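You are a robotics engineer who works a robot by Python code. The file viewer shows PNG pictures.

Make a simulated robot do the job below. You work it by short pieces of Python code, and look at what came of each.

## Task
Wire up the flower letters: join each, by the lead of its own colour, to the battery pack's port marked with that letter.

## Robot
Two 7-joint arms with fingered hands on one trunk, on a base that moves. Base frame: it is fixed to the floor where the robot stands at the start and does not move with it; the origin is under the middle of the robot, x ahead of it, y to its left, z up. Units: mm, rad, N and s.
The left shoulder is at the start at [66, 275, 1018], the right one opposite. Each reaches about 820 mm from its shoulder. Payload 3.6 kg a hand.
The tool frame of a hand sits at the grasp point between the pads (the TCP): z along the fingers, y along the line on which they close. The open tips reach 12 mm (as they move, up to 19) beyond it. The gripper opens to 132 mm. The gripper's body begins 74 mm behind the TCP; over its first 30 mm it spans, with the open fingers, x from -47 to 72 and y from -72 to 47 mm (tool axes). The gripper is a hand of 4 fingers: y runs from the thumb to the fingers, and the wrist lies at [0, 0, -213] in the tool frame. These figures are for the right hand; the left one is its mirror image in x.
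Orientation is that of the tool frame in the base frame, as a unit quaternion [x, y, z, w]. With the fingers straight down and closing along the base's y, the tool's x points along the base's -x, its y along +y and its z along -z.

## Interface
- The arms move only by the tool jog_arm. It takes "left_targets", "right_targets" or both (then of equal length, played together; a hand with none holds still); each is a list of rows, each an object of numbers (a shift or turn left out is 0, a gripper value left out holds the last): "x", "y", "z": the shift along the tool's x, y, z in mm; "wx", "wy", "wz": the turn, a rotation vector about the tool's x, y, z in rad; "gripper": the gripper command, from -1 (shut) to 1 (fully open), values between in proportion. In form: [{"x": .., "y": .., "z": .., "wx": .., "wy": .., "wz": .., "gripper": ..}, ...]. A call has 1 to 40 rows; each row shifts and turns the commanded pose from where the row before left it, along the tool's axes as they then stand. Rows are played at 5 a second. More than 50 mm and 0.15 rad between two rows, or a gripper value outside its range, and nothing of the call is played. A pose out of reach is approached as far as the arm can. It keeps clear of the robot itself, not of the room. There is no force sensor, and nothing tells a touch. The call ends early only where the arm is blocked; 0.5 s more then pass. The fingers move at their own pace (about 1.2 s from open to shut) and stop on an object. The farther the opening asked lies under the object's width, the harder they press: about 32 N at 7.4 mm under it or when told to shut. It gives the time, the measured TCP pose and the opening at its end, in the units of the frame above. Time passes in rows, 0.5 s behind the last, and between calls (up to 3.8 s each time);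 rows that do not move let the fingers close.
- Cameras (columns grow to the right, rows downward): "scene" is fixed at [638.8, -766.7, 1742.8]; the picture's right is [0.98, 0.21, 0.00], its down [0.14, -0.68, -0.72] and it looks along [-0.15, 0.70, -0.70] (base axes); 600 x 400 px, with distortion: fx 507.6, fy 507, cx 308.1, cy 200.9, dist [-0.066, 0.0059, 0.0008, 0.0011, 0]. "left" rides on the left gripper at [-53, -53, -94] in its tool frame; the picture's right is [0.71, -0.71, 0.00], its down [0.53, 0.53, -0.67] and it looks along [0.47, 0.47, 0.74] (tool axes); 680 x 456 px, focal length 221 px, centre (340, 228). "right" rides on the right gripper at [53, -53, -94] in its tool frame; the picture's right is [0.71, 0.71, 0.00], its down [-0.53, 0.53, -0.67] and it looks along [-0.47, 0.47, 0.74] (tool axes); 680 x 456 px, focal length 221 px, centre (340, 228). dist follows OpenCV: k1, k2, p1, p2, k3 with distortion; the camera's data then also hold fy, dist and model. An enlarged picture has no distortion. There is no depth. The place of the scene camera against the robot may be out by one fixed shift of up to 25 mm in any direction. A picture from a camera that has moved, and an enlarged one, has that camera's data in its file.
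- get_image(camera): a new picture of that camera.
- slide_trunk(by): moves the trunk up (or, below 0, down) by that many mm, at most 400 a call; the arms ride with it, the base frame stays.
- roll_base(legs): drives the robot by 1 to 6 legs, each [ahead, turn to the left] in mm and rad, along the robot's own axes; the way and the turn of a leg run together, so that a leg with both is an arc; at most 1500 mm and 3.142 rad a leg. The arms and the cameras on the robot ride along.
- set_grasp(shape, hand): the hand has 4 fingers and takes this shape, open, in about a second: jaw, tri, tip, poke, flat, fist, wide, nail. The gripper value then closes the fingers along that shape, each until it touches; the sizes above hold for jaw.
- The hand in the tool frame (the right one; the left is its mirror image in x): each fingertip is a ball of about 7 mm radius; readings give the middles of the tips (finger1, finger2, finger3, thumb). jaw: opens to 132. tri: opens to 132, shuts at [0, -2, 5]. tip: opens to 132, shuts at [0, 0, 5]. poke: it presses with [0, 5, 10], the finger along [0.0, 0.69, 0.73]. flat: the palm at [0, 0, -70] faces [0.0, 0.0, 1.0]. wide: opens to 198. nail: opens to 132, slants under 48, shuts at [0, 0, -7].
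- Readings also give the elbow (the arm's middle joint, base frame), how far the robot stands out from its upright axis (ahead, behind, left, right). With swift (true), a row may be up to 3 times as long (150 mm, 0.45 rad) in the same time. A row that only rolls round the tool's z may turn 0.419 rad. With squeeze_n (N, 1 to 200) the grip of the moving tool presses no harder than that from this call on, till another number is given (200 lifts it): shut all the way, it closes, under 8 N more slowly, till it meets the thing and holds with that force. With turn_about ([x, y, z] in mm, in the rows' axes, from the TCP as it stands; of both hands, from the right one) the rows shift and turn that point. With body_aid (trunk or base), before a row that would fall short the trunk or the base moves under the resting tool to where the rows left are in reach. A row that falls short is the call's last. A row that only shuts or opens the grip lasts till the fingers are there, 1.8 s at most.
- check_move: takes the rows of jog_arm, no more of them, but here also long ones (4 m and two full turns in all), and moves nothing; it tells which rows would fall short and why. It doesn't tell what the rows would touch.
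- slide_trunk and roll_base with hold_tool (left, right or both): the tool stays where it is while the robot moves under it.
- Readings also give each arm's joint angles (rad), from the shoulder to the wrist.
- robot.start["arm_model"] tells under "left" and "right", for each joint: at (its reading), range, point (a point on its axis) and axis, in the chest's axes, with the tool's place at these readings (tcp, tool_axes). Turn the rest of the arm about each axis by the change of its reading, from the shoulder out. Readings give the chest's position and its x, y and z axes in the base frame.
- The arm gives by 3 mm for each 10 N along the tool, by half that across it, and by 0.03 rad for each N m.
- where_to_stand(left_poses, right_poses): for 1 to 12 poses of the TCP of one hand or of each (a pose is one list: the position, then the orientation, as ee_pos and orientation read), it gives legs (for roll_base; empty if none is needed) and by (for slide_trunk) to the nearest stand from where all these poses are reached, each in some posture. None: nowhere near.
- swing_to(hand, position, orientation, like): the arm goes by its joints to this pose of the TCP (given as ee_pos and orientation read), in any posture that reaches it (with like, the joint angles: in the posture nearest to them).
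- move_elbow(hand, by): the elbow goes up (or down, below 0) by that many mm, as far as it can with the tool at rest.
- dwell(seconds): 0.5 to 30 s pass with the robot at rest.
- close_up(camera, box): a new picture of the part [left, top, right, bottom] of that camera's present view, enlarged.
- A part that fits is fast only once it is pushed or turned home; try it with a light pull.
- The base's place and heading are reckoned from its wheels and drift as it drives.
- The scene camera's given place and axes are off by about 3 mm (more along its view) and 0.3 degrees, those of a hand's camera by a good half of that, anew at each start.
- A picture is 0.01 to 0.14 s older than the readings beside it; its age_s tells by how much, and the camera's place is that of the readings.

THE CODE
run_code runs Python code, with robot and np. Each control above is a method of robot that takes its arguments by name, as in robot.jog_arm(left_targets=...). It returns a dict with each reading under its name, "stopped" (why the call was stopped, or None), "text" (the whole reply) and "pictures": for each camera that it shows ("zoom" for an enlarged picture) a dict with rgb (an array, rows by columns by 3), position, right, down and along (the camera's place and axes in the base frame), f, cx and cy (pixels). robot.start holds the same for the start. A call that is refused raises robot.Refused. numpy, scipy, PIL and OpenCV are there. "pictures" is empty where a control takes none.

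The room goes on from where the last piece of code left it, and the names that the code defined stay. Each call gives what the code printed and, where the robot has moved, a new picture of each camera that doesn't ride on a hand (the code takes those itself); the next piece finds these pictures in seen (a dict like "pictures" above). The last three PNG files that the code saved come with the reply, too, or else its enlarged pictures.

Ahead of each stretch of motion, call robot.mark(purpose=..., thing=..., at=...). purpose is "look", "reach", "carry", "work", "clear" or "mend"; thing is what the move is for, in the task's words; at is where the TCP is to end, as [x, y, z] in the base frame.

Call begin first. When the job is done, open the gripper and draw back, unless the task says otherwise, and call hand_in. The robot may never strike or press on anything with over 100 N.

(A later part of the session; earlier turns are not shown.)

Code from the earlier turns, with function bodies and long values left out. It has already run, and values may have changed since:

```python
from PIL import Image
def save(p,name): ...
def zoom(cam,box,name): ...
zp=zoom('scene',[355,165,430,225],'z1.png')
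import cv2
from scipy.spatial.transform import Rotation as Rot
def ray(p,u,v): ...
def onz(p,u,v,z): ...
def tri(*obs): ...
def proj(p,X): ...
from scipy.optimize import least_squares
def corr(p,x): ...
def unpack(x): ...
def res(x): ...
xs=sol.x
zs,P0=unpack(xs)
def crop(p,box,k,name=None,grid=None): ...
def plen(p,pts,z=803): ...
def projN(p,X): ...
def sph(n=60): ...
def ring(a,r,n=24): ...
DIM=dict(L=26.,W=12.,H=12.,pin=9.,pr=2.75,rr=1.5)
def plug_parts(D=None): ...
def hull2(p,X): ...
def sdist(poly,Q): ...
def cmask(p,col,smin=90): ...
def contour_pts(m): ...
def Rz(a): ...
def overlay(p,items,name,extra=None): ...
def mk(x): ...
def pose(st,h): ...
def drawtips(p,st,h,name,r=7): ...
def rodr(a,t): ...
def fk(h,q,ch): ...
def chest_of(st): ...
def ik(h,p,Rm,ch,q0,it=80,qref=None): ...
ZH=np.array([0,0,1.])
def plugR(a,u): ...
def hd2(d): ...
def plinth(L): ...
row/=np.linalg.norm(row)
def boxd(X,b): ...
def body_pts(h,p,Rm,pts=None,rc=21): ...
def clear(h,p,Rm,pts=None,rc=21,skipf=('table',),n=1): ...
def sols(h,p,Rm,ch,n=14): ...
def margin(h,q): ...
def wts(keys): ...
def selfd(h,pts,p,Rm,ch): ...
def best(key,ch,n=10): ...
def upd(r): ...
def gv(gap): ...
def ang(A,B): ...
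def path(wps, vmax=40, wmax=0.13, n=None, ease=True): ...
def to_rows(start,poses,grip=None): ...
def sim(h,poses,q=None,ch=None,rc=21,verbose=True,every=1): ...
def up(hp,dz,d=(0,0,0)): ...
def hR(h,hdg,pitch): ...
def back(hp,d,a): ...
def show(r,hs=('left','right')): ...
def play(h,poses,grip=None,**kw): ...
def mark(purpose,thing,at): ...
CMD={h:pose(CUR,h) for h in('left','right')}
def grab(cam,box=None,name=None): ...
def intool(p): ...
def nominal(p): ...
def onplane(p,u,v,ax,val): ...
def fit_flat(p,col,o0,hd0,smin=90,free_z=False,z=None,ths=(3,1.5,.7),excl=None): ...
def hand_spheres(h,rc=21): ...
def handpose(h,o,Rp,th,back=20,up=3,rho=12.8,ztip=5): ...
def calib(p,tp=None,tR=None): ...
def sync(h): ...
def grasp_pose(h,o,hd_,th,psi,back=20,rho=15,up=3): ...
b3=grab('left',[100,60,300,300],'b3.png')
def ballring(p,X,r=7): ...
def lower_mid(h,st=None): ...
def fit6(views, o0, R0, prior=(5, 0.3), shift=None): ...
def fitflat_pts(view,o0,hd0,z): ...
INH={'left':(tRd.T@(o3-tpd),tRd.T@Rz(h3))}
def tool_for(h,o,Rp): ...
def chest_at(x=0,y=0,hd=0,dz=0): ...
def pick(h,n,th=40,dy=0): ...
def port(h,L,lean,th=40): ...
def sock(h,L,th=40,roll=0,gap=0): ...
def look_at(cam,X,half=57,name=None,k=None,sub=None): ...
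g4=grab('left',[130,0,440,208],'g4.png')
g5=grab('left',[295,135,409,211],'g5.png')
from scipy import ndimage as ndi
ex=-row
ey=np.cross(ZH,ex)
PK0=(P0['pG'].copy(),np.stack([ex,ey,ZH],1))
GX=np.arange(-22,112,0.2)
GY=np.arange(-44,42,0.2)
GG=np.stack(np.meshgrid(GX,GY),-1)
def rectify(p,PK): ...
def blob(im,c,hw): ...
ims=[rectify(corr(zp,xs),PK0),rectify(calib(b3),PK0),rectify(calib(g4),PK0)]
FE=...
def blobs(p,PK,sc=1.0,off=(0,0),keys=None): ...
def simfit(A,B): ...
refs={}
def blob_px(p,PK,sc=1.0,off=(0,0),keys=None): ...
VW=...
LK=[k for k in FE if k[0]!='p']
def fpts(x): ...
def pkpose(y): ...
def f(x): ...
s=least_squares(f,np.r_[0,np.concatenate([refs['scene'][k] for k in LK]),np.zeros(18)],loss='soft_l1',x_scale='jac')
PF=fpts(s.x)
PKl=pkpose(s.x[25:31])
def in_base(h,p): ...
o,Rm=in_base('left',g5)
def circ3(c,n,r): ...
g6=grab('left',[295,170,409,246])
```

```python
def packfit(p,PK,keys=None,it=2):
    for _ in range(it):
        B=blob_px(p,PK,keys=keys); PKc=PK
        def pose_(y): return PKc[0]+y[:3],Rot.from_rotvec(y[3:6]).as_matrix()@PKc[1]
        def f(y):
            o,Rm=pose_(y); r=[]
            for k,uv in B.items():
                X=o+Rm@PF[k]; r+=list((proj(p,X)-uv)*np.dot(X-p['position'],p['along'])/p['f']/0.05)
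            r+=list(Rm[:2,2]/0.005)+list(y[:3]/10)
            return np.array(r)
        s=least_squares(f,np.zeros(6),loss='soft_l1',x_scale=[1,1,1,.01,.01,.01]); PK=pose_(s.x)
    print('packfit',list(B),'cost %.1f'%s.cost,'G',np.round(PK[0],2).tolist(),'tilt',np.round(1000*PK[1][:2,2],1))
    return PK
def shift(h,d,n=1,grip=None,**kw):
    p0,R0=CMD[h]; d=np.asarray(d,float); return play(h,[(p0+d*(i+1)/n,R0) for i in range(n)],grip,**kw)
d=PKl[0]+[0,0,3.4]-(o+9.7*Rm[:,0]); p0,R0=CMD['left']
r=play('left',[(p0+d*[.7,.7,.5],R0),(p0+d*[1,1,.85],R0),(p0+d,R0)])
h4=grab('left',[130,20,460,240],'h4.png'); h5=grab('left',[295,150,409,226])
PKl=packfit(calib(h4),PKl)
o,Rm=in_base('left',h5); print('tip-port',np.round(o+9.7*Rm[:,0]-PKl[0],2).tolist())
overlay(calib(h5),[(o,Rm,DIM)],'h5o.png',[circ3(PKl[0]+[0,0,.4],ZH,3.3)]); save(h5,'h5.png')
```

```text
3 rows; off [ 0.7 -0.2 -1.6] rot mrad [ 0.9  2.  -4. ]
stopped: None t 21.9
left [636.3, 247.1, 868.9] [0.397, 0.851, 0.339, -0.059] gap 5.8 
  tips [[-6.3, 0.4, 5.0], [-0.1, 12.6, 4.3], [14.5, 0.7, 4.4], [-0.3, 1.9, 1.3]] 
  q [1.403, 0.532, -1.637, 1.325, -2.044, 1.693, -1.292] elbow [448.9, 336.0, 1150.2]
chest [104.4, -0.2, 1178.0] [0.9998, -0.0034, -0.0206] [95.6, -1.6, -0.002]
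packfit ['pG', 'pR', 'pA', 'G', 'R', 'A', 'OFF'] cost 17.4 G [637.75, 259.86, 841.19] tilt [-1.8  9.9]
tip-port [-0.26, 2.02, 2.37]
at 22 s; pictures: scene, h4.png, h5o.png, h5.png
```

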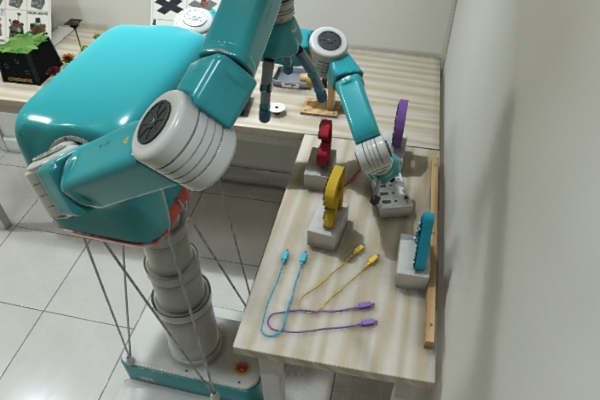

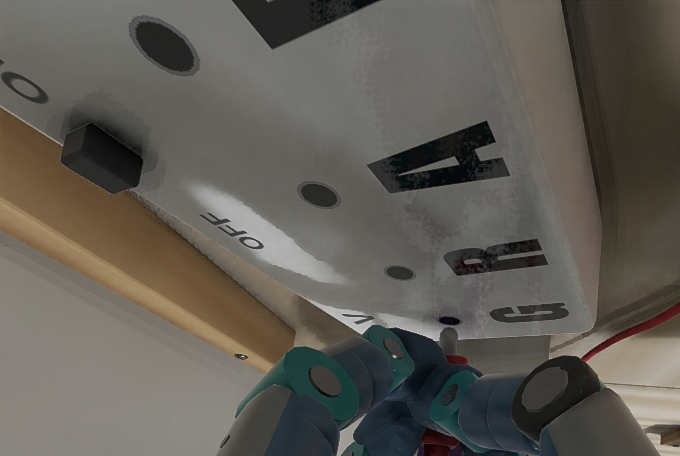

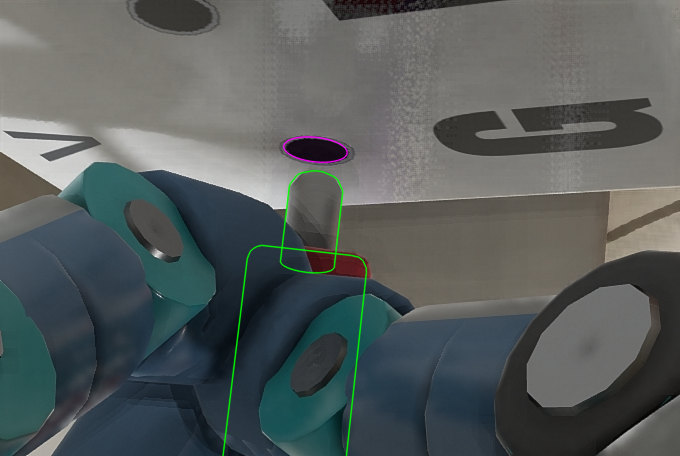

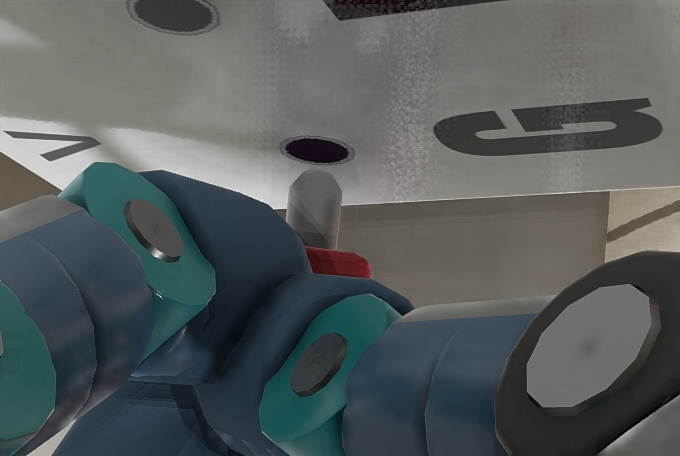

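```python
def blob(im,c,hw):
    i0=int((c[1]-hw[1]-GY[0])/.2);i1=int((c[1]+hw[1]-GY[0])/.2);j0=int((c[0]-hw[0]-GX[0])/.2);j1=int((c[0]+hw[0]-GX[0])/.2)
    w=im[max(i0,0):i1,max(j0,0):j1].astype(float); g=cv2.GaussianBlur(w.mean(-1),(0,0),.8); bd=np.r_[g[0],g[-1],g[:,0],g[:,-1]]
    sat=w.max(-1)-w.min(-1)
    if (sat>45).mean()>.01: return None
    # background plane from the border
    H,Wd=g.shape; yy,xx=np.mgrid[:H,:Wd]; B=np.ones_like(g,bool); B[3:-3,3:-3]=False
    A=np.stack([np.ones(B.sum()),xx[B],yy[B]],1); cf=np.linalg.lstsq(A,g[B],rcond=None)[0]; bg=cf[0]+cf[1]*xx+cf[2]*yy
    rt=g/bg; dk=rt<.8
    if dk.sum()<50: return None
    lo=np.percentile(rt[dk],60); th=(lo+1)/2
    if rt[B].min()<th-.08: return None
    m=np.clip((th-rt)/.12+.5,0,1); cy,cx=ndi.center_of_mass(m)
    return np.array([GX[max(j0,0)]+cx*.2,GY[max(i0,0)]+cy*.2])
PKl=packfit(calib(h4),PKl,it=3); print('tip-port',np.round(o+9.7*Rm[:,0]-PKl[0],2).tolist())
B=blobs(calib(h4),PKl); print({k:np.round(v-PF[k][:2],2).tolist() for k,v in B.items()})
Pg=packfit(calib(g4),(np.array([638.5,262.55,841]),PKl[1]),it=3)
B=blobs(calib(g4),Pg); print({k:np.round(v-PF[k][:2],2).tolist() for k,v in B.items()})
Image.fromarray(np.concatenate([rectify(calib(g4),Pg),rectify(calib(h4),PKl)],0)).save('rect.png')
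print(g4['position'],h4['position'],h4['position']-g4['position'],h4['tp']-g4['tp'],d)
```

```text
packfit ['pR', 'pA', 'G', 'R', 'A', 'OFF'] cost 11.8 G [637.88, 260.32, 840.95] tilt [1.2 9.6]
tip-port [-0.39, 1.56, 2.6]
{'pR': [-0.81, 0.37], 'pA': [-0.59, 0.38], 'G': [-0.01, 0.01], 'R': [0.14, -0.04], 'A': [0.05, 0.17], 'OFF': [0.09, -0.02]}
packfit ['pG', 'pR', 'pA', 'G', 'R', 'A', '6V', 'OFF'] cost 2.5 G [638.47, 262.5, 841.09] tilt [-0.1  2.3]
{'pG': [-0.62, 0.31], 'pR': [-0.49, 0.31], 'pA': [-0.32, 0.31], 'G': [0.01, -0.03], 'R': [-0.0, -0.02], 'A': [-0.08, 0.05], '6V': [-0.14, 0.09], 'OFF': [0.03, -0.02]}
[622.7 135.8 907.7] [618.5 132.1 892.2] [ -4.2  -3.7 -15.5] [ -3.5  -4.8 -15.9] [ -2.5  -4.1 -15.1]
at 22 s; pictures: rect.png
```

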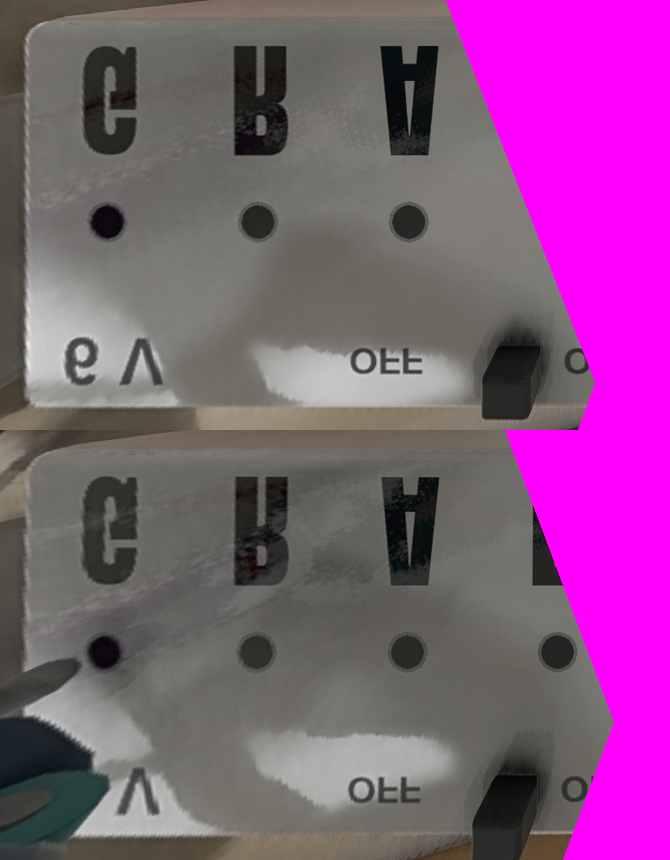

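```python
h6=grab('left',[110,0,470,215]); h7=grab('left',[280,100,430,200])
def packfit(ps_,PK,keys=None,it=3,tilt=(0,0),ts=0.004):
    if isinstance(ps_,dict): ps_=[ps_]
    for _ in range(it):
        Bs=[blob_px(p,PK,keys=keys) for p in ps_]; PKc=PK
        def pose_(y): return PKc[0]+y[:3],Rot.from_rotvec(y[3:6]).as_matrix()@PKc[1]
        def f(y):
            o,Rm=pose_(y); r=[]
            for p,B in zip(ps_,Bs):
              for k,uv in B.items():
                X=o+Rm@PF[k]; r+=list((proj(p,X)-uv)*np.dot(X-p['position'],p['along'])/p['f']/(0.05 if k[0]=='p' else 0.08))
            r+=list((Rm[:2,2]-tilt)/ts)+list(y[:3]/10)
            return np.array(r)
        s=least_squares(f,np.zeros(6),loss='soft_l1',x_scale=[1,1,1,.01,.01,.01]); PK=pose_(s.x)
    print('packfit',[list(B) for B in Bs],'cost %.1f'%s.cost,'G',np.round(PK[0],2).tolist(),'tilt',np.round(1000*PK[1][:2,2],1))
    return PK
for views in([h6],[h6,h7],[h4,h6,h7]):
  for ts in(0.01,0.001):
    PKl=packfit([calib(v) for v in views],PKl,tilt=(0,.002),ts=ts); print('   tip-port',np.round(o+9.7*Rm[:,0]-PKl[0],2).tolist())
for q in(g4,h4,h6,h7,h5): print(q['f'],q['cx'],q['cy'])
```

```text
packfit [['pR', 'pA', 'pD', 'G', 'R', 'A', 'OFF']] cost 8.9 G [637.83, 261.01, 840.67] tilt [1.8 5.8]
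   tip-port [-0.34, 0.88, 2.89]
packfit [['pR', 'pA', 'pD', 'G', 'R', 'A', 'OFF']] cost 10.1 G [637.81, 261.09, 840.73] tilt [0.1 2.7]
   tip-port [-0.33, 0.79, 2.83]
packfit [['pR', 'pA', 'pD', 'G', 'R', 'A', 'OFF'], ['pG', 'pR', 'G', 'R']] cost 12.4 G [637.76, 260.98, 840.81] tilt [0.3 3.4]
   tip-port [-0.28, 0.9, 2.75]
packfit [['pR', 'pA', 'pD', 'G', 'R', 'A', 'OFF'], ['pG', 'pR', 'G', 'R']] cost 12.5 G [637.76, 261.02, 840.82] tilt [0.  2.4]
   tip-port [-0.28, 0.86, 2.74]
packfit [['pR', 'pA', 'G', 'R', 'A', 'OFF'], ['pR', 'pA', 'pD', 'G', 'R', 'A', 'OFF'], ['pG', 'pR', 'G', 'R']] cost 20.1 G [637.77, 260.9, 840.81] tilt [0.9 4.7]
   tip-port [-0.29, 0.98, 2.75]
packfit [['pR', 'pA', 'G', 'R', 'A', 'OFF'], ['pR', 'pA', 'pD', 'G', 'R', 'A', 'OFF'], ['pG', 'pR', 'G', 'R']] cost 20.7 G [637.77, 260.97, 840.82] tilt [0.1 3. ]
   tip-port [-0.29, 0.91, 2.73]
485.3 460.6 499.8
456.2 432.7 429.9
418.2 434.4 430.7
1003.6 272.0 581.6
1320.5 268.4 466.6
at 22 s; pictures: 088_zoom.png, 089_zoom.png
```

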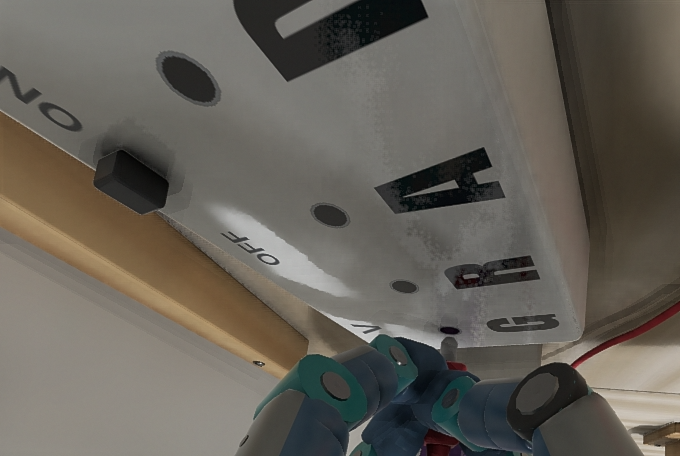

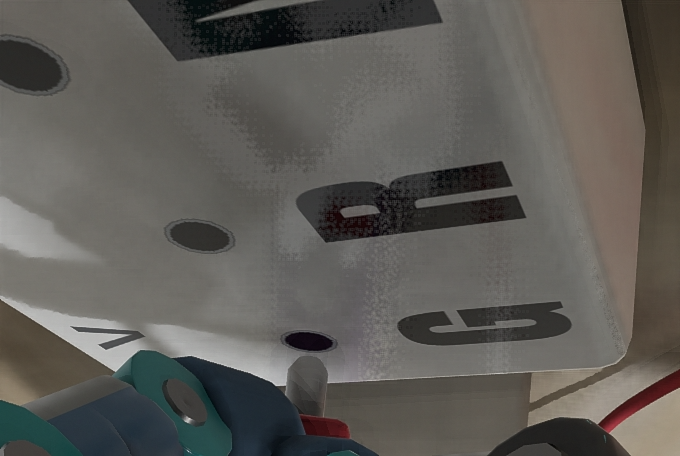

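```python
mark('work','red lead, first plug, into port G',CMD['left'][0]+[0,0,-13])
p0,R0=CMD['left']
r=play('left',[(p0+[.3,-.8,-1],R0),(p0+[.3,-.8,-4],R0),(p0+[.3,-.8,-7],R0)])
i6=grab('left',[110,20,470,235]); i7=grab('left',[280,110,430,210]); i5=grab('left',[295,170,409,246])
PKl=packfit([calib(i6),calib(i7)],PKl,tilt=(0,.002))
o,Rm=in_base('left',i5); print('tip-port',np.round(o+9.7*Rm[:,0]-PKl[0],2).tolist())
overlay(calib(i5),[(o,Rm,DIM)],'i5o.png',[circ3(PKl[0]+[0,0,.4],ZH,3.3)]); save(i5,'i5.png')
```

```text
3 rows; off [0.7 1.1 0.4] rot mrad [ 5.2  1.4 -1.8]
stopped: None t 23.0
left [636.6, 247.6, 863.9] [0.396, 0.851, 0.341, -0.06] gap 5.2 
  tips [[-6.3, 0.4, 5.0], [-0.4, 11.9, 4.0], [14.5, 0.7, 4.4], [-0.1, 4.2, -0.1]] 
  q [1.396, 0.522, -1.644, 1.309, -2.049, 1.686, -1.292] elbow [449.5, 329.6, 1148.0]
chest [104.2, -0.2, 1178.0] [0.9998, -0.0033, -0.0204] [95.6, -1.6, -0.002]
packfit [['pR', 'pA', 'pD', 'G', 'R', 'A', 'OFF'], ['pR', 'G', 'R', '6V']] cost 45.8 G [638.27, 262.02, 841.66] tilt [-1.4 -3.4]
tip-port [-0.51, 0.47, -3.05]
at 23 s; pictures: scene, i5o.png, i5.png
```

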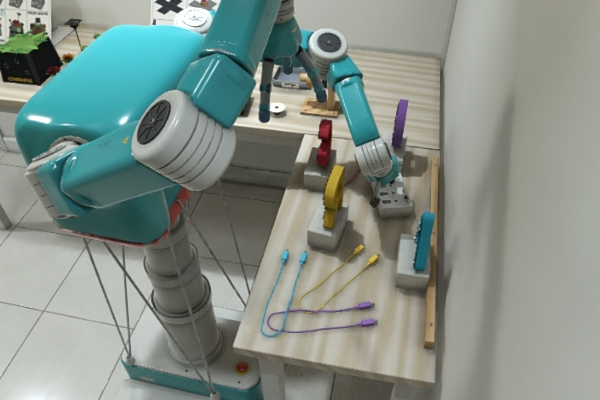

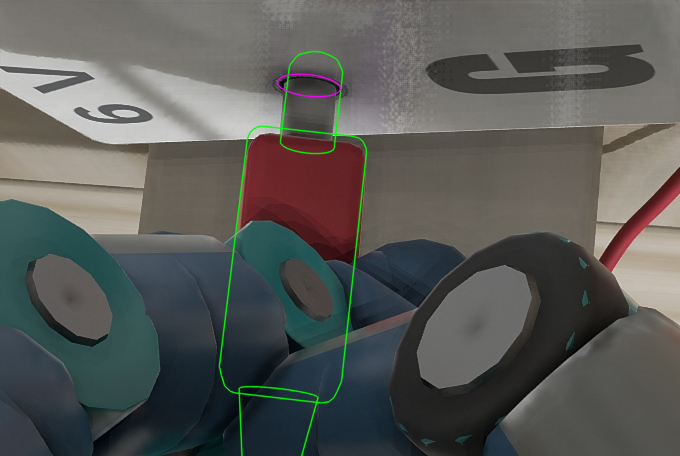

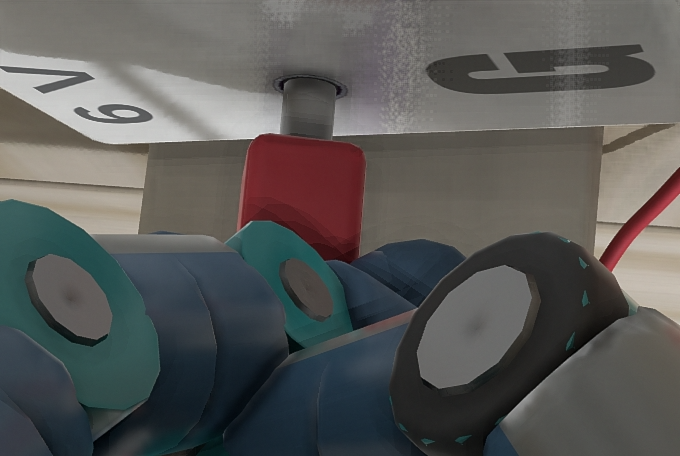

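```python
j0=grab('left',[190,130,490,330],'j0.png')
r=upd(robot.dwell(seconds=0.5)); show(r,('left',))
j1=grab('left',[190,130,490,330],'j1.png')
save(i6,'i6.png')
```

```text
stopped: None t 23.9
left [635.9, 247.4, 863.2] [0.396, 0.851, 0.339, -0.061] gap 0.0 
  tips [[11.0, -0.1, -6.8], [0.4, 13.1, 3.6], [13.9, 0.3, 4.8], [0.0, 21.9, -17.1]] 
  q [1.395, 0.52, -1.642, 1.309, -2.047, 1.686, -1.292] elbow [449.5, 329.6, 1148.0]
chest [104.0, -0.2, 1178.0] [0.9998, -0.0033, -0.0203] [95.6, -1.6, -0.002]
at 24 s; pictures: scene, j0.png, j1.png, i6.png
```

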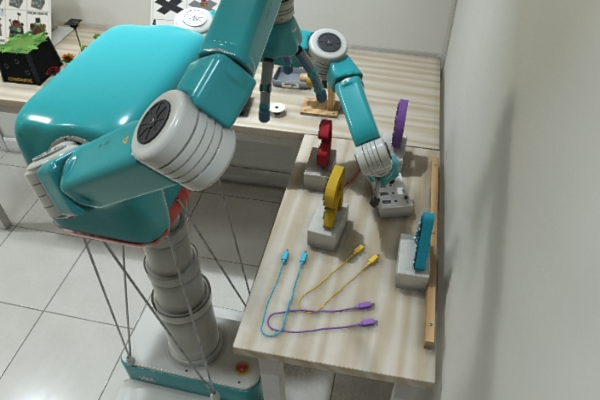

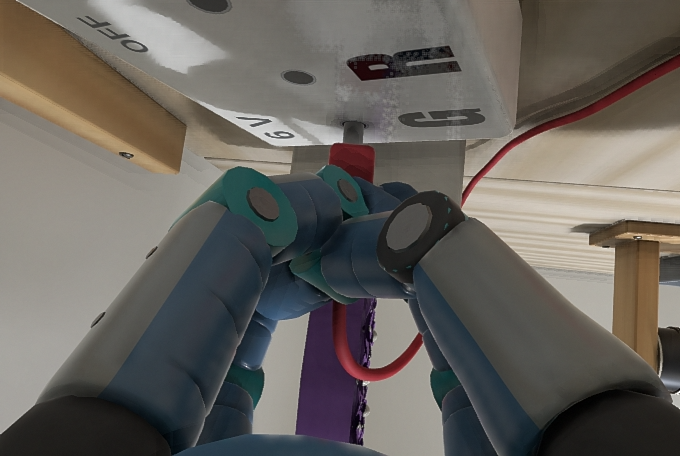

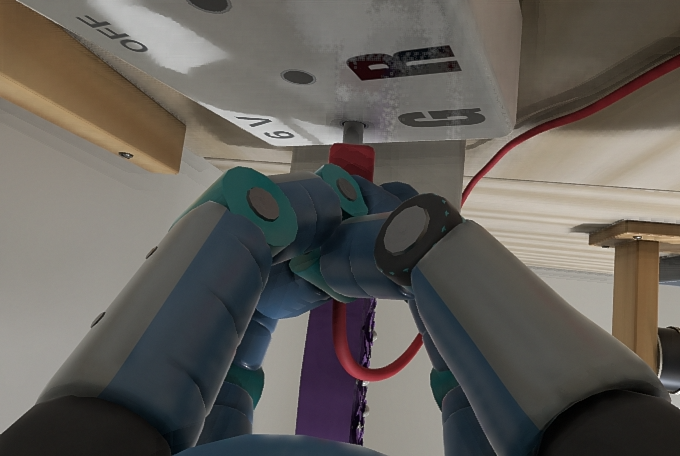

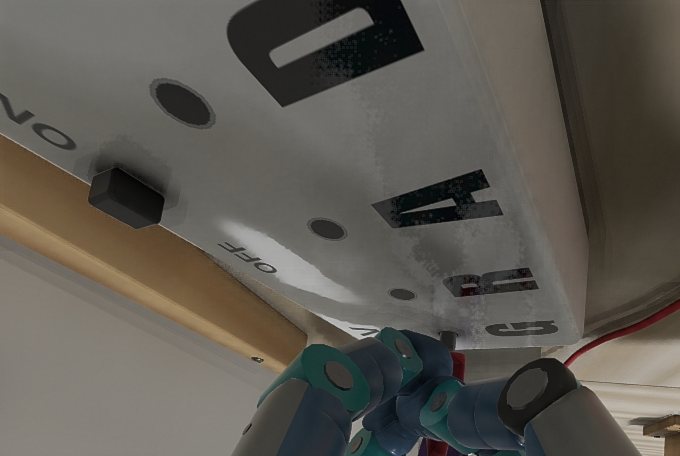

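```python
r=shift('left',[0,0,-7.5],3)
k0=grab('left',[190,130,490,330],'k0.png'); k5=grab('left',[295,170,409,246],'k5.png')
```

```text
3 rows; off [-1.4  0.6  3.6] rot mrad [7.9 1.  2.1]
stopped: None t 24.7
left [634.5, 247.1, 859.6] [0.394, 0.851, 0.342, -0.061] gap 1.3 
  tips [[11.0, -0.1, -6.8], [0.4, 13.1, 3.6], [14.3, -0.3, 5.2], [0.1, 20.7, -15.4]] 
  q [1.389, 0.511, -1.648, 1.293, -2.054, 1.681, -1.292] elbow [447.4, 330.6, 1144.3]
chest [102.7, -1.0, 1178.5] [0.9998, -0.0032, -0.0196] [95.6, -1.6, -0.002]
at 25 s; pictures: scene, k0.png, k5.png
```

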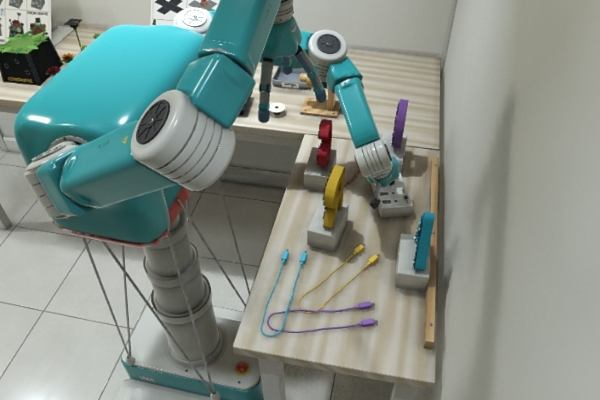

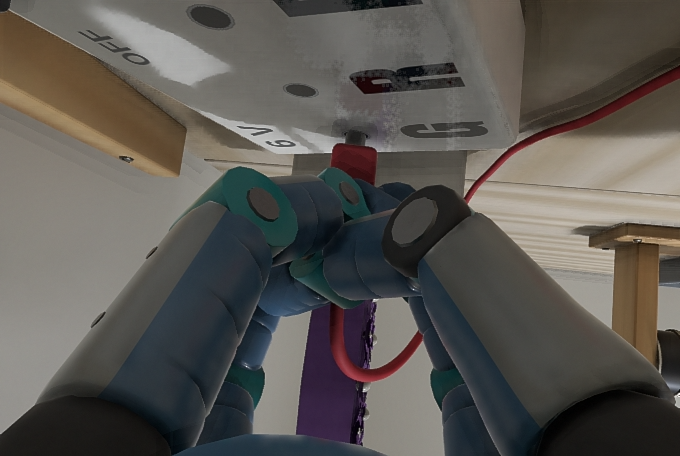

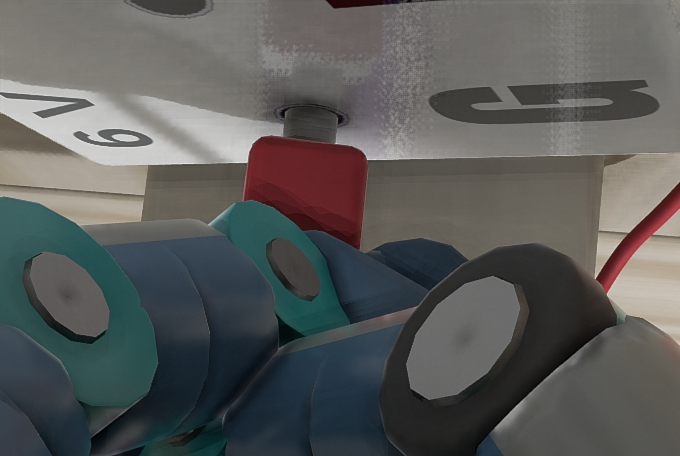

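```python
r=shift('left',[0,0,-3.5],2)
k6=grab('left',[295,170,409,246],'k6.png')
```

```text
2 rows; off [1.2 1.8 5.8] rot mrad [11.2 -2.2  0.4]
stopped: None t 25.7
left [637.1, 248.3, 858.3] [0.394, 0.85, 0.344, -0.06] gap 0.6 
  tips [[11.0, -0.1, -6.8], [-1.2, 13.4, 3.1], [14.4, 0.0, 4.6], [0.7, 22.1, -16.4]] 
  q [1.388, 0.504, -1.649, 1.283, -2.058, 1.679, -1.293] elbow [447.5, 323.5, 1140.0]
chest [102.2, -1.1, 1178.5] [0.9998, -0.0032, -0.0191] [95.6, -1.6, -0.002]
at 26 s; pictures: scene, k6.png
```

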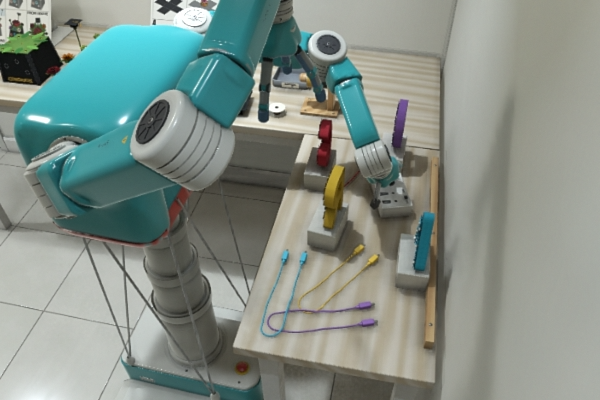

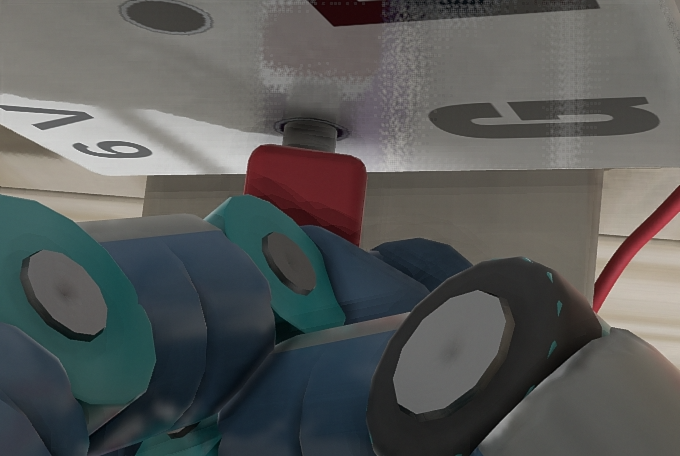

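```python
k7=grab('left',[110,30,470,245]); k8=grab('left',[280,120,430,220])
PKl=packfit([calib(k7),calib(k8)],PKl,tilt=(0,.002),keys=['pR','pA','pD','G','R','A','OFF'])
o,Rm=in_base('left',k7); print('tip-port',np.round(o+9.7*Rm[:,0]-PKl[0],2).tolist(),'face-port',np.round(o-PKl[0],2).tolist(),Rm[:,0]*100)
overlay(calib(k6),[(o,Rm,DIM),(PKl[0]+[0,0,2.5],Rm,DIM)],'k6o.png',[circ3(PKl[0]+[0,0,.4],ZH,3.3)])
k9=crop(k6,(220,90,400,260),5,'k9.png')
k10=look_at('scene',P0['pG']+[0,0,15],half=50,name='k10.png')
```

```text
packfit [['pR', 'pA', 'pD', 'G', 'R', 'A', 'OFF'], ['pR', 'G', 'R']] cost 4.9 G [638.12, 262.9, 840.81] tilt [1.6 2.8]
tip-port [0.21, 0.45, -7.7] face-port [0.18, 0.34, 2.0] [   0.2    1.1 -100. ]
at 26 s; pictures: k6o.png, k9.png, k10.png
```

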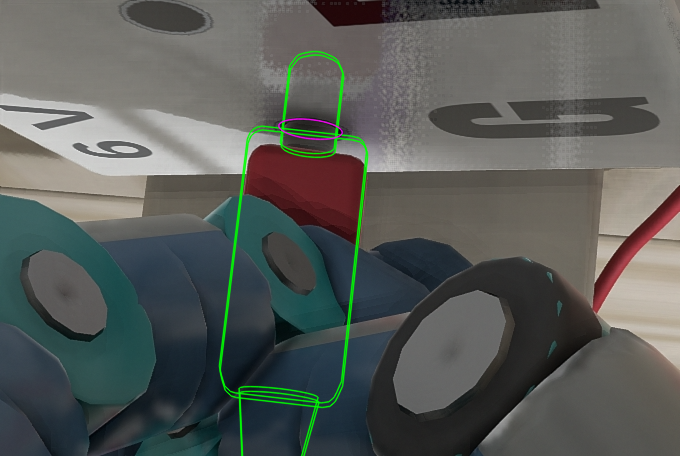

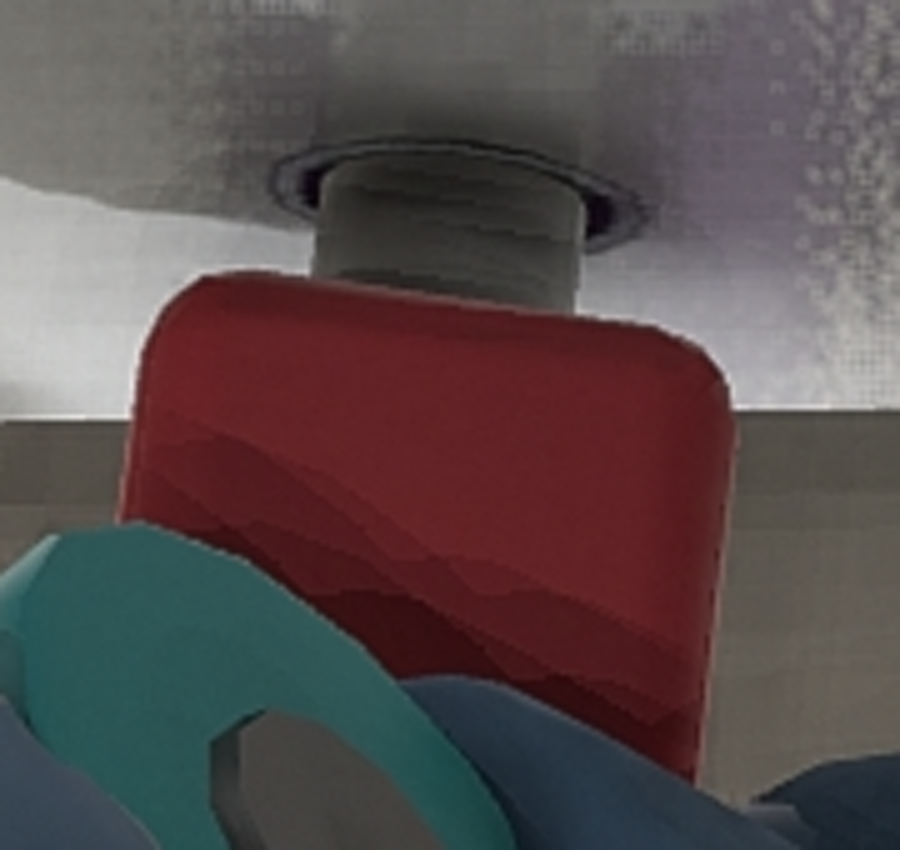

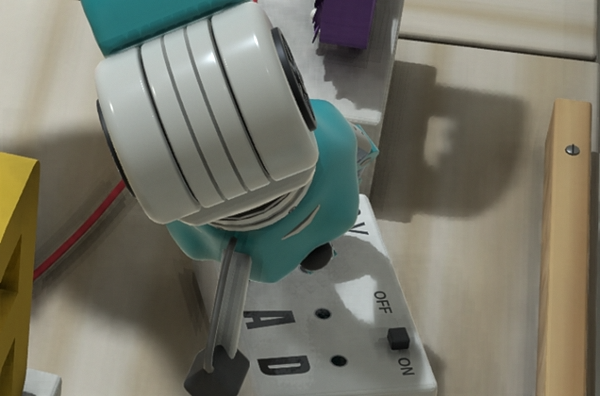

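```python
zt=CMD['left'][1][:,2]; lat=np.r_[zt[:2],0]; lat/=np.linalg.norm(lat); print(lat*10)
r=shift('left',2.2*lat,2)
m6=grab('left',[295,170,409,246],'m6.png')
```

```text
[2.6 9.7 0. ]
2 rows; off [0.6 0.  5.7] rot mrad [10.3 -3.2 -1.9]
stopped: None t 26.3
left [637.1, 248.7, 858.2] [0.395, 0.85, 0.344, -0.059] gap 1.7 
  tips [[11.0, -0.1, -6.8], [-1.2, 13.4, 3.1], [14.4, 0.0, 4.6], [0.3, 21.0, -16.5]] 
  q [1.388, 0.51, -1.649, 1.292, -2.059, 1.677, -1.29] elbow [448.4, 329.3, 1141.3]
chest [102.7, -1.3, 1178.4] [0.9998, -0.0032, -0.0196] [95.6, -1.6, -0.002]
at 26 s; pictures: scene, m6.png
```

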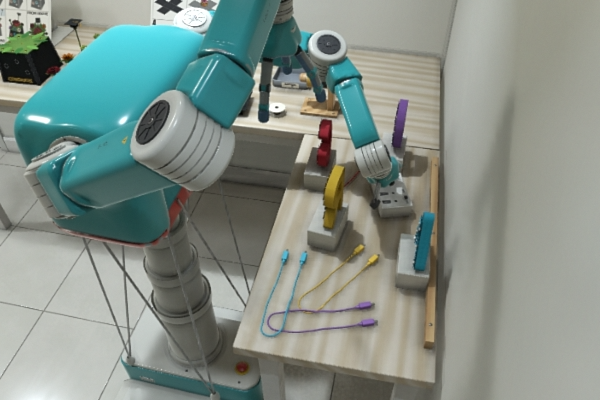

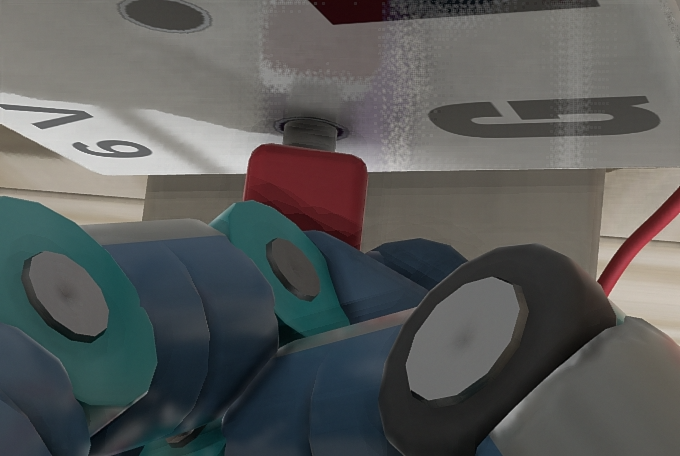

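```python
p0,R0=CMD['left']; p1=p0+[0,0,6]-2.0*lat
r=play('left',[(p1,R0),(p1,R0),(p1,R0),(p1,R0)],[None,gv(7),None,None])
n0=grab('left',[190,130,490,330],'n0.png'); n6=grab('left',[295,170,409,246],'n6.png')
```

```text
4 rows; off [ 0.1 -1.4  0.8] rot mrad [ 5.1 -0.2 -3.3]
stopped: None t 28.6
left [636.1, 245.3, 859.3] [0.396, 0.85, 0.341, -0.059] gap 7.0 
  tips [[-9.7, 0.0, 4.9], [0.1, 14.0, 6.3], [14.0, 0.0, 7.0], [0.2, -9.8, 4.8]] 
  q [1.391, 0.513, -1.648, 1.302, -2.053, 1.681, -1.286] elbow [448.6, 326.2, 1143.0]
chest [103.0, -1.2, 1177.2] [0.9998, -0.0031, -0.0201] [95.6, -1.6, -0.002]
at 29 s; pictures: scene, n0.png, n6.png
```

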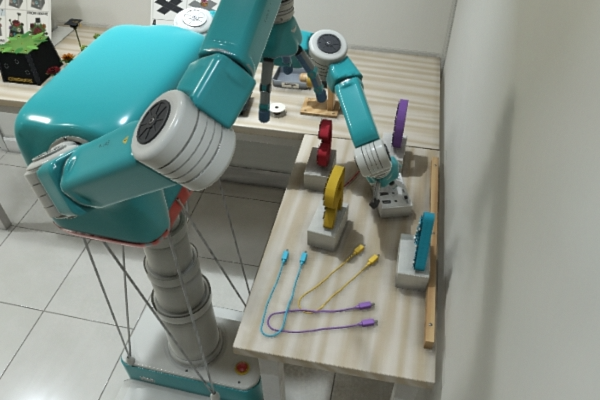

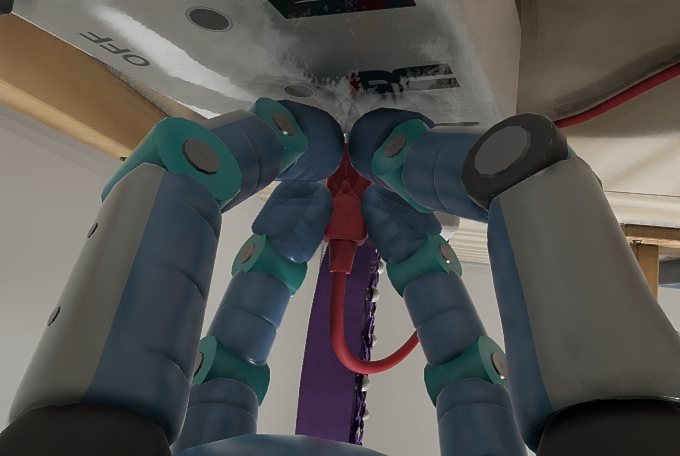

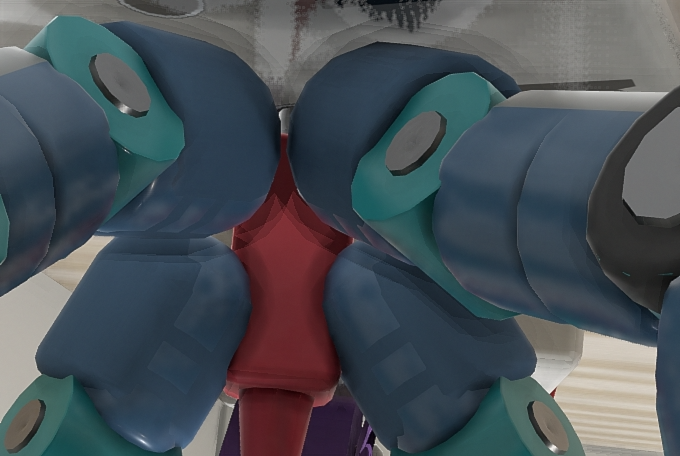

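```python
r=shift('left',np.array([0,0,-7.5])+1.2*lat,3)
o0_=grab('left',[190,130,490,330],'o0.png'); o6=grab('left',[295,170,409,246],'o6.png')
o7=grab('left',[110,30,470,245])
PKl=packfit([calib(o7)],PKl,tilt=(0,.002),keys=['pR','pA','pD','R','A','OFF'])
o,Rm=in_base('left',o7); print('nominal face-port',np.round(o-PKl[0],2).tolist())
overlay(calib(o6),[(o,Rm,DIM)],'o6o.png',[circ3(PKl[0]+[0,0,.4],ZH,3.3)])
```

```text
3 rows; off [-0.2 -1.4  4.8] rot mrad [ 6.9 -1.6 -1.7]
stopped: None t 29.7
left [636.1, 246.5, 855.8] [0.395, 0.85, 0.342, -0.059] gap 7.6 
  tips [[-9.7, 0.0, 4.9], [-0.1, 12.9, 5.9], [14.0, 0.0, 7.0], [-0.2, -8.4, 5.0]] 
  q [1.384, 0.508, -1.651, 1.292, -2.058, 1.674, -1.288] elbow [447.4, 327.1, 1139.5]
chest [102.2, -0.8, 1178.1] [0.9998, -0.0031, -0.0193] [95.6, -1.6, -0.002]
packfit [['pA', 'pD', 'A', 'OFF']] cost 1.2 G [638.31, 261.61, 840.53] tilt [ 2.2 -1.6]
nominal face-port [-0.98, -0.24, -0.28]
at 30 s; pictures: scene, o0.png, o6.png, o6o.png
```

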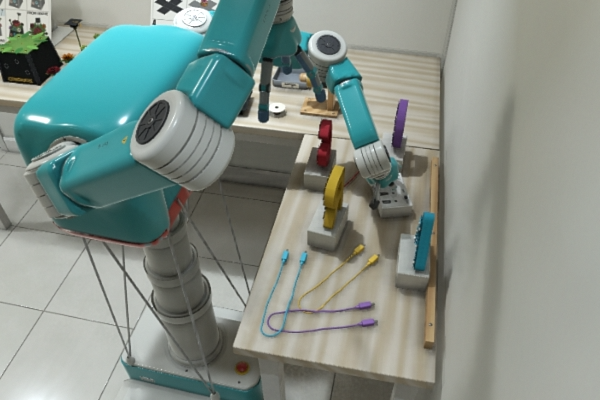

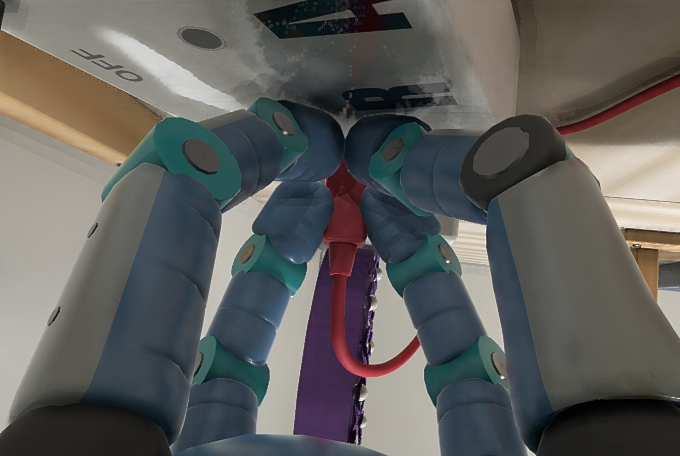

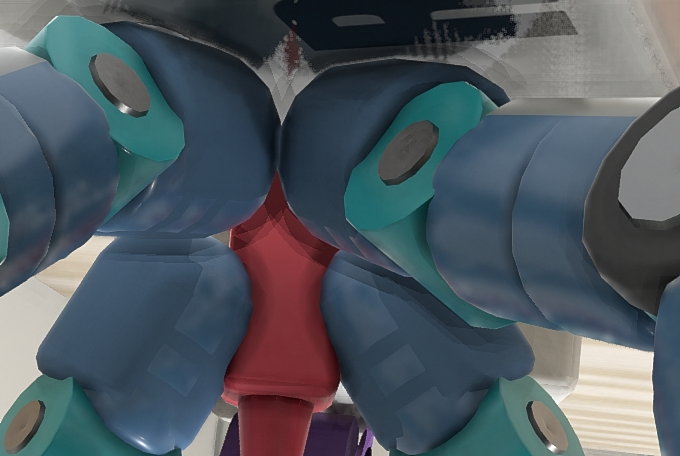

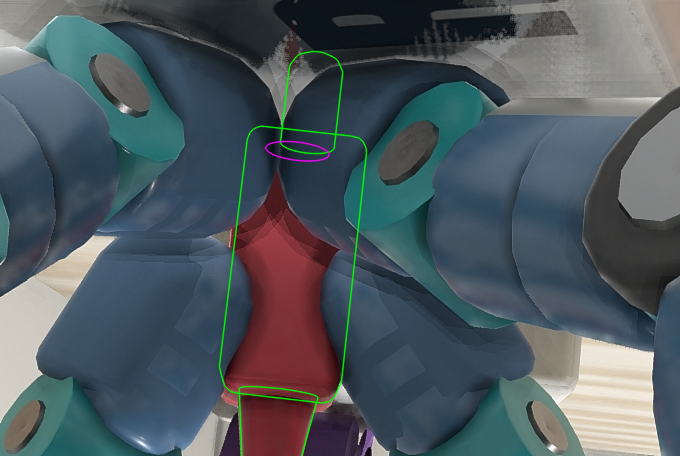

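```python
print(CMD['left'][0])
r=shift('left',np.array([0,0,9.3])-1.4*lat,3)
p6=grab('left',[295,170,409,246],'p6.png'); p7=grab('left',[110,30,470,245])
PKl=packfit([calib(p7)],PKl,tilt=(0,.002),keys=['pR','pA','pD','R','A','OFF'])
o,Rm=in_base('left',p7); print('nominal face-port',np.round(o-PKl[0],2).tolist())
overlay(calib(p6),[(o,Rm,DIM)],'p6o.png',[circ3(PKl[0]+[0,0,.4],ZH,3.3)])
```

```text
[636.3 247.9 851. ]
3 rows; off [-0.3  1.8 -2.3] rot mrad [ 2.4  5.4 -2.6]
stopped: None t 30.8
left [635.6, 248.3, 858.0] [0.397, 0.851, 0.339, -0.061] gap 7.7 
  tips [[-9.7, 0.0, 4.9], [-0.1, 12.9, 5.9], [14.0, 0.0, 7.0], [0.4, -11.0, 4.3]] 
  q [1.389, 0.517, -1.649, 1.3, -2.049, 1.676, -1.29] elbow [449.5, 328.2, 1145.2]
chest [104.3, -1.3, 1177.3] [0.9998, -0.0032, -0.0206] [95.6, -1.6, -0.002]
packfit [['pA', 'pD', 'A', 'OFF']] cost 6.1 G [636.68, 262.55, 841.33] tilt [ 5.2 -7.4]
nominal face-port [0.05, 0.55, 1.04]
at 31 s; pictures: scene, p6.png, p6o.png
```

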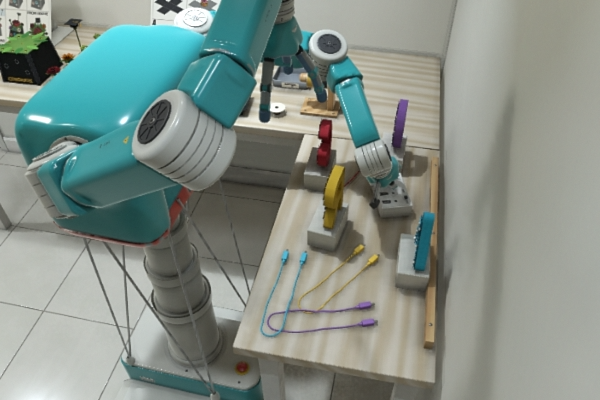

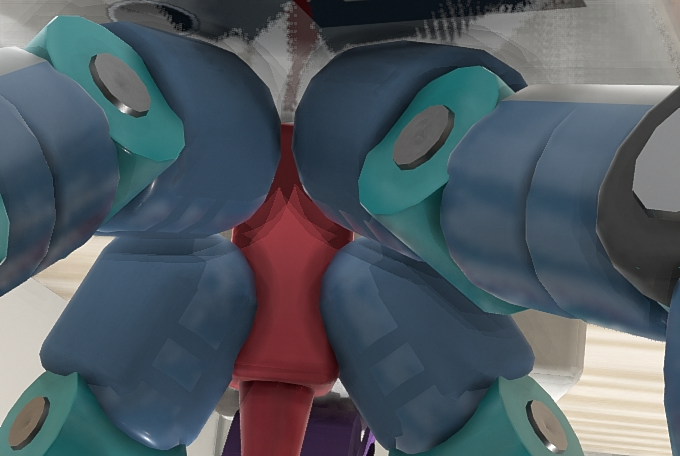

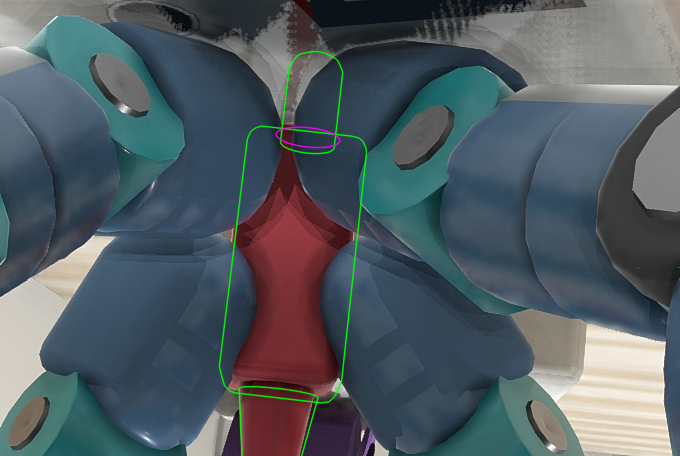

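```python
p0,R0=CMD['left']; zt=R0[:,2]
mark('clear','red lead, first plug',p0-45*zt)
r=play('left',[(p0+[0,0,-1],R0),(p0+[0,0,-1],R0),(p0-8*zt,R0),(p0-28*zt+[0,0,3],R0),(p0-45*zt+[0,0,8],R0)],[gv(30),None,None,None,None])
q0=grab('left',None,'q0.png'); q1=look_at('left',PKl[0]+[0,0,15],name='q1.png'); q2=grab('scene',[290,110,430,205],'q2.png')
```

```text
5 rows; off [-0.2  1.4 -1.9] rot mrad [ 2.7  0.5 -2.4]
stopped: None t 32.3
left [628.2, 219.9, 900.7] [0.396, 0.851, 0.34, -0.059] gap 29.2 
  tips [[-22.1, -0.1, 5.1], [0.4, 18.3, 3.5], [11.7, 0.5, 1.6], [-0.3, -22.2, 6.2]] 
  q [1.466, 0.51, -1.607, 1.367, -1.988, 1.77, -1.26] elbow [452.8, 318.0, 1168.3]
chest [104.4, -1.5, 1177.4] [0.9998, -0.0032, -0.0207] [95.6, -1.6, -0.002]
at 33 s; pictures: scene, q0.png, q1.png, q2.png
```

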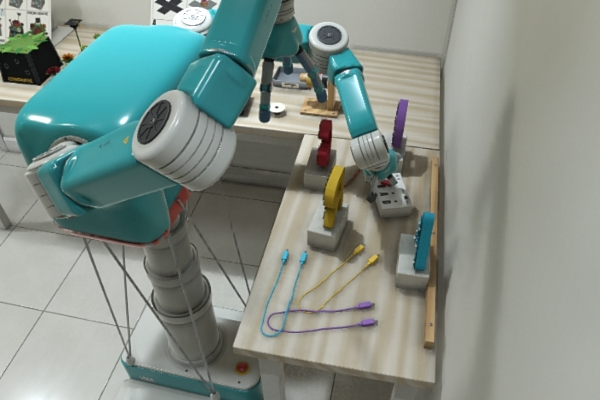

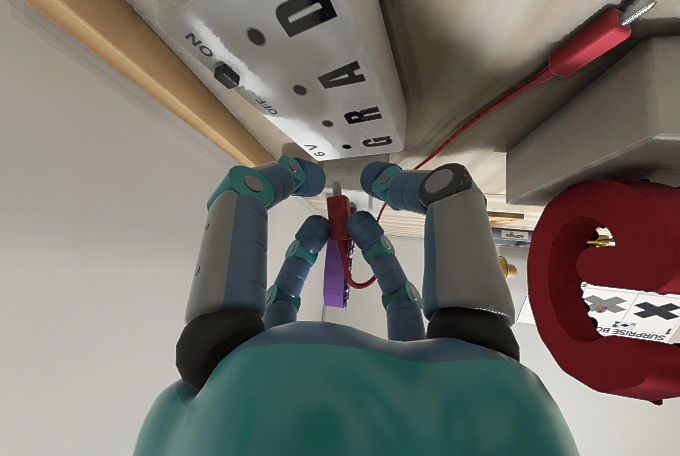

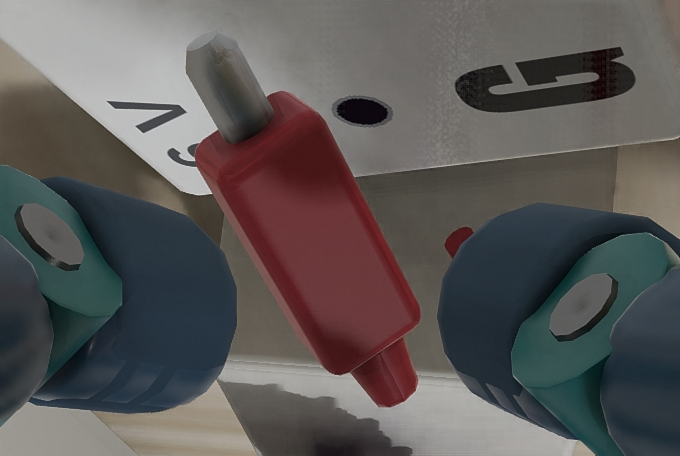

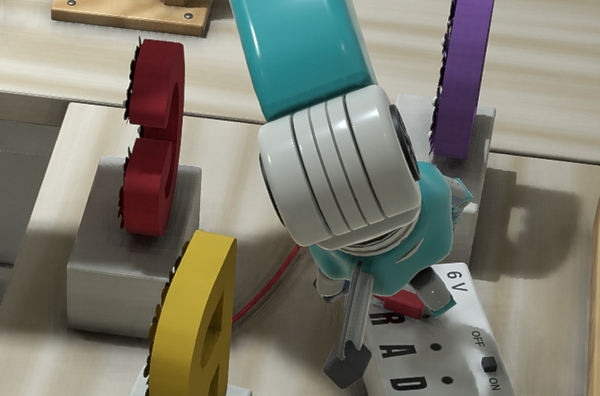

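```python
r=upd(robot.dwell(seconds=1.0)); show(r,('left',))
q0=grab('left',None,'q0.png'); q3=grab('left',[230,40,500,220],'q3.png'); q2=grab('scene',[330,140,430,206],'q2.png')
```

```text
stopped: None t 34.3
left [628.2, 219.9, 900.8] [0.396, 0.851, 0.34, -0.059] gap 29.1 
  tips [[-22.1, -0.1, 5.1], [-0.1, 21.2, 4.8], [21.7, 0.3, 5.2], [-0.3, -22.2, 6.2]] 
  q [1.466, 0.508, -1.609, 1.365, -1.988, 1.77, -1.26] elbow [452.8, 318.0, 1168.3]
chest [104.3, -1.4, 1177.4] [0.9998, -0.0032, -0.0206] [95.6, -1.6, -0.002]
at 34 s; pictures: scene, q0.png, q3.png, q2.png
```

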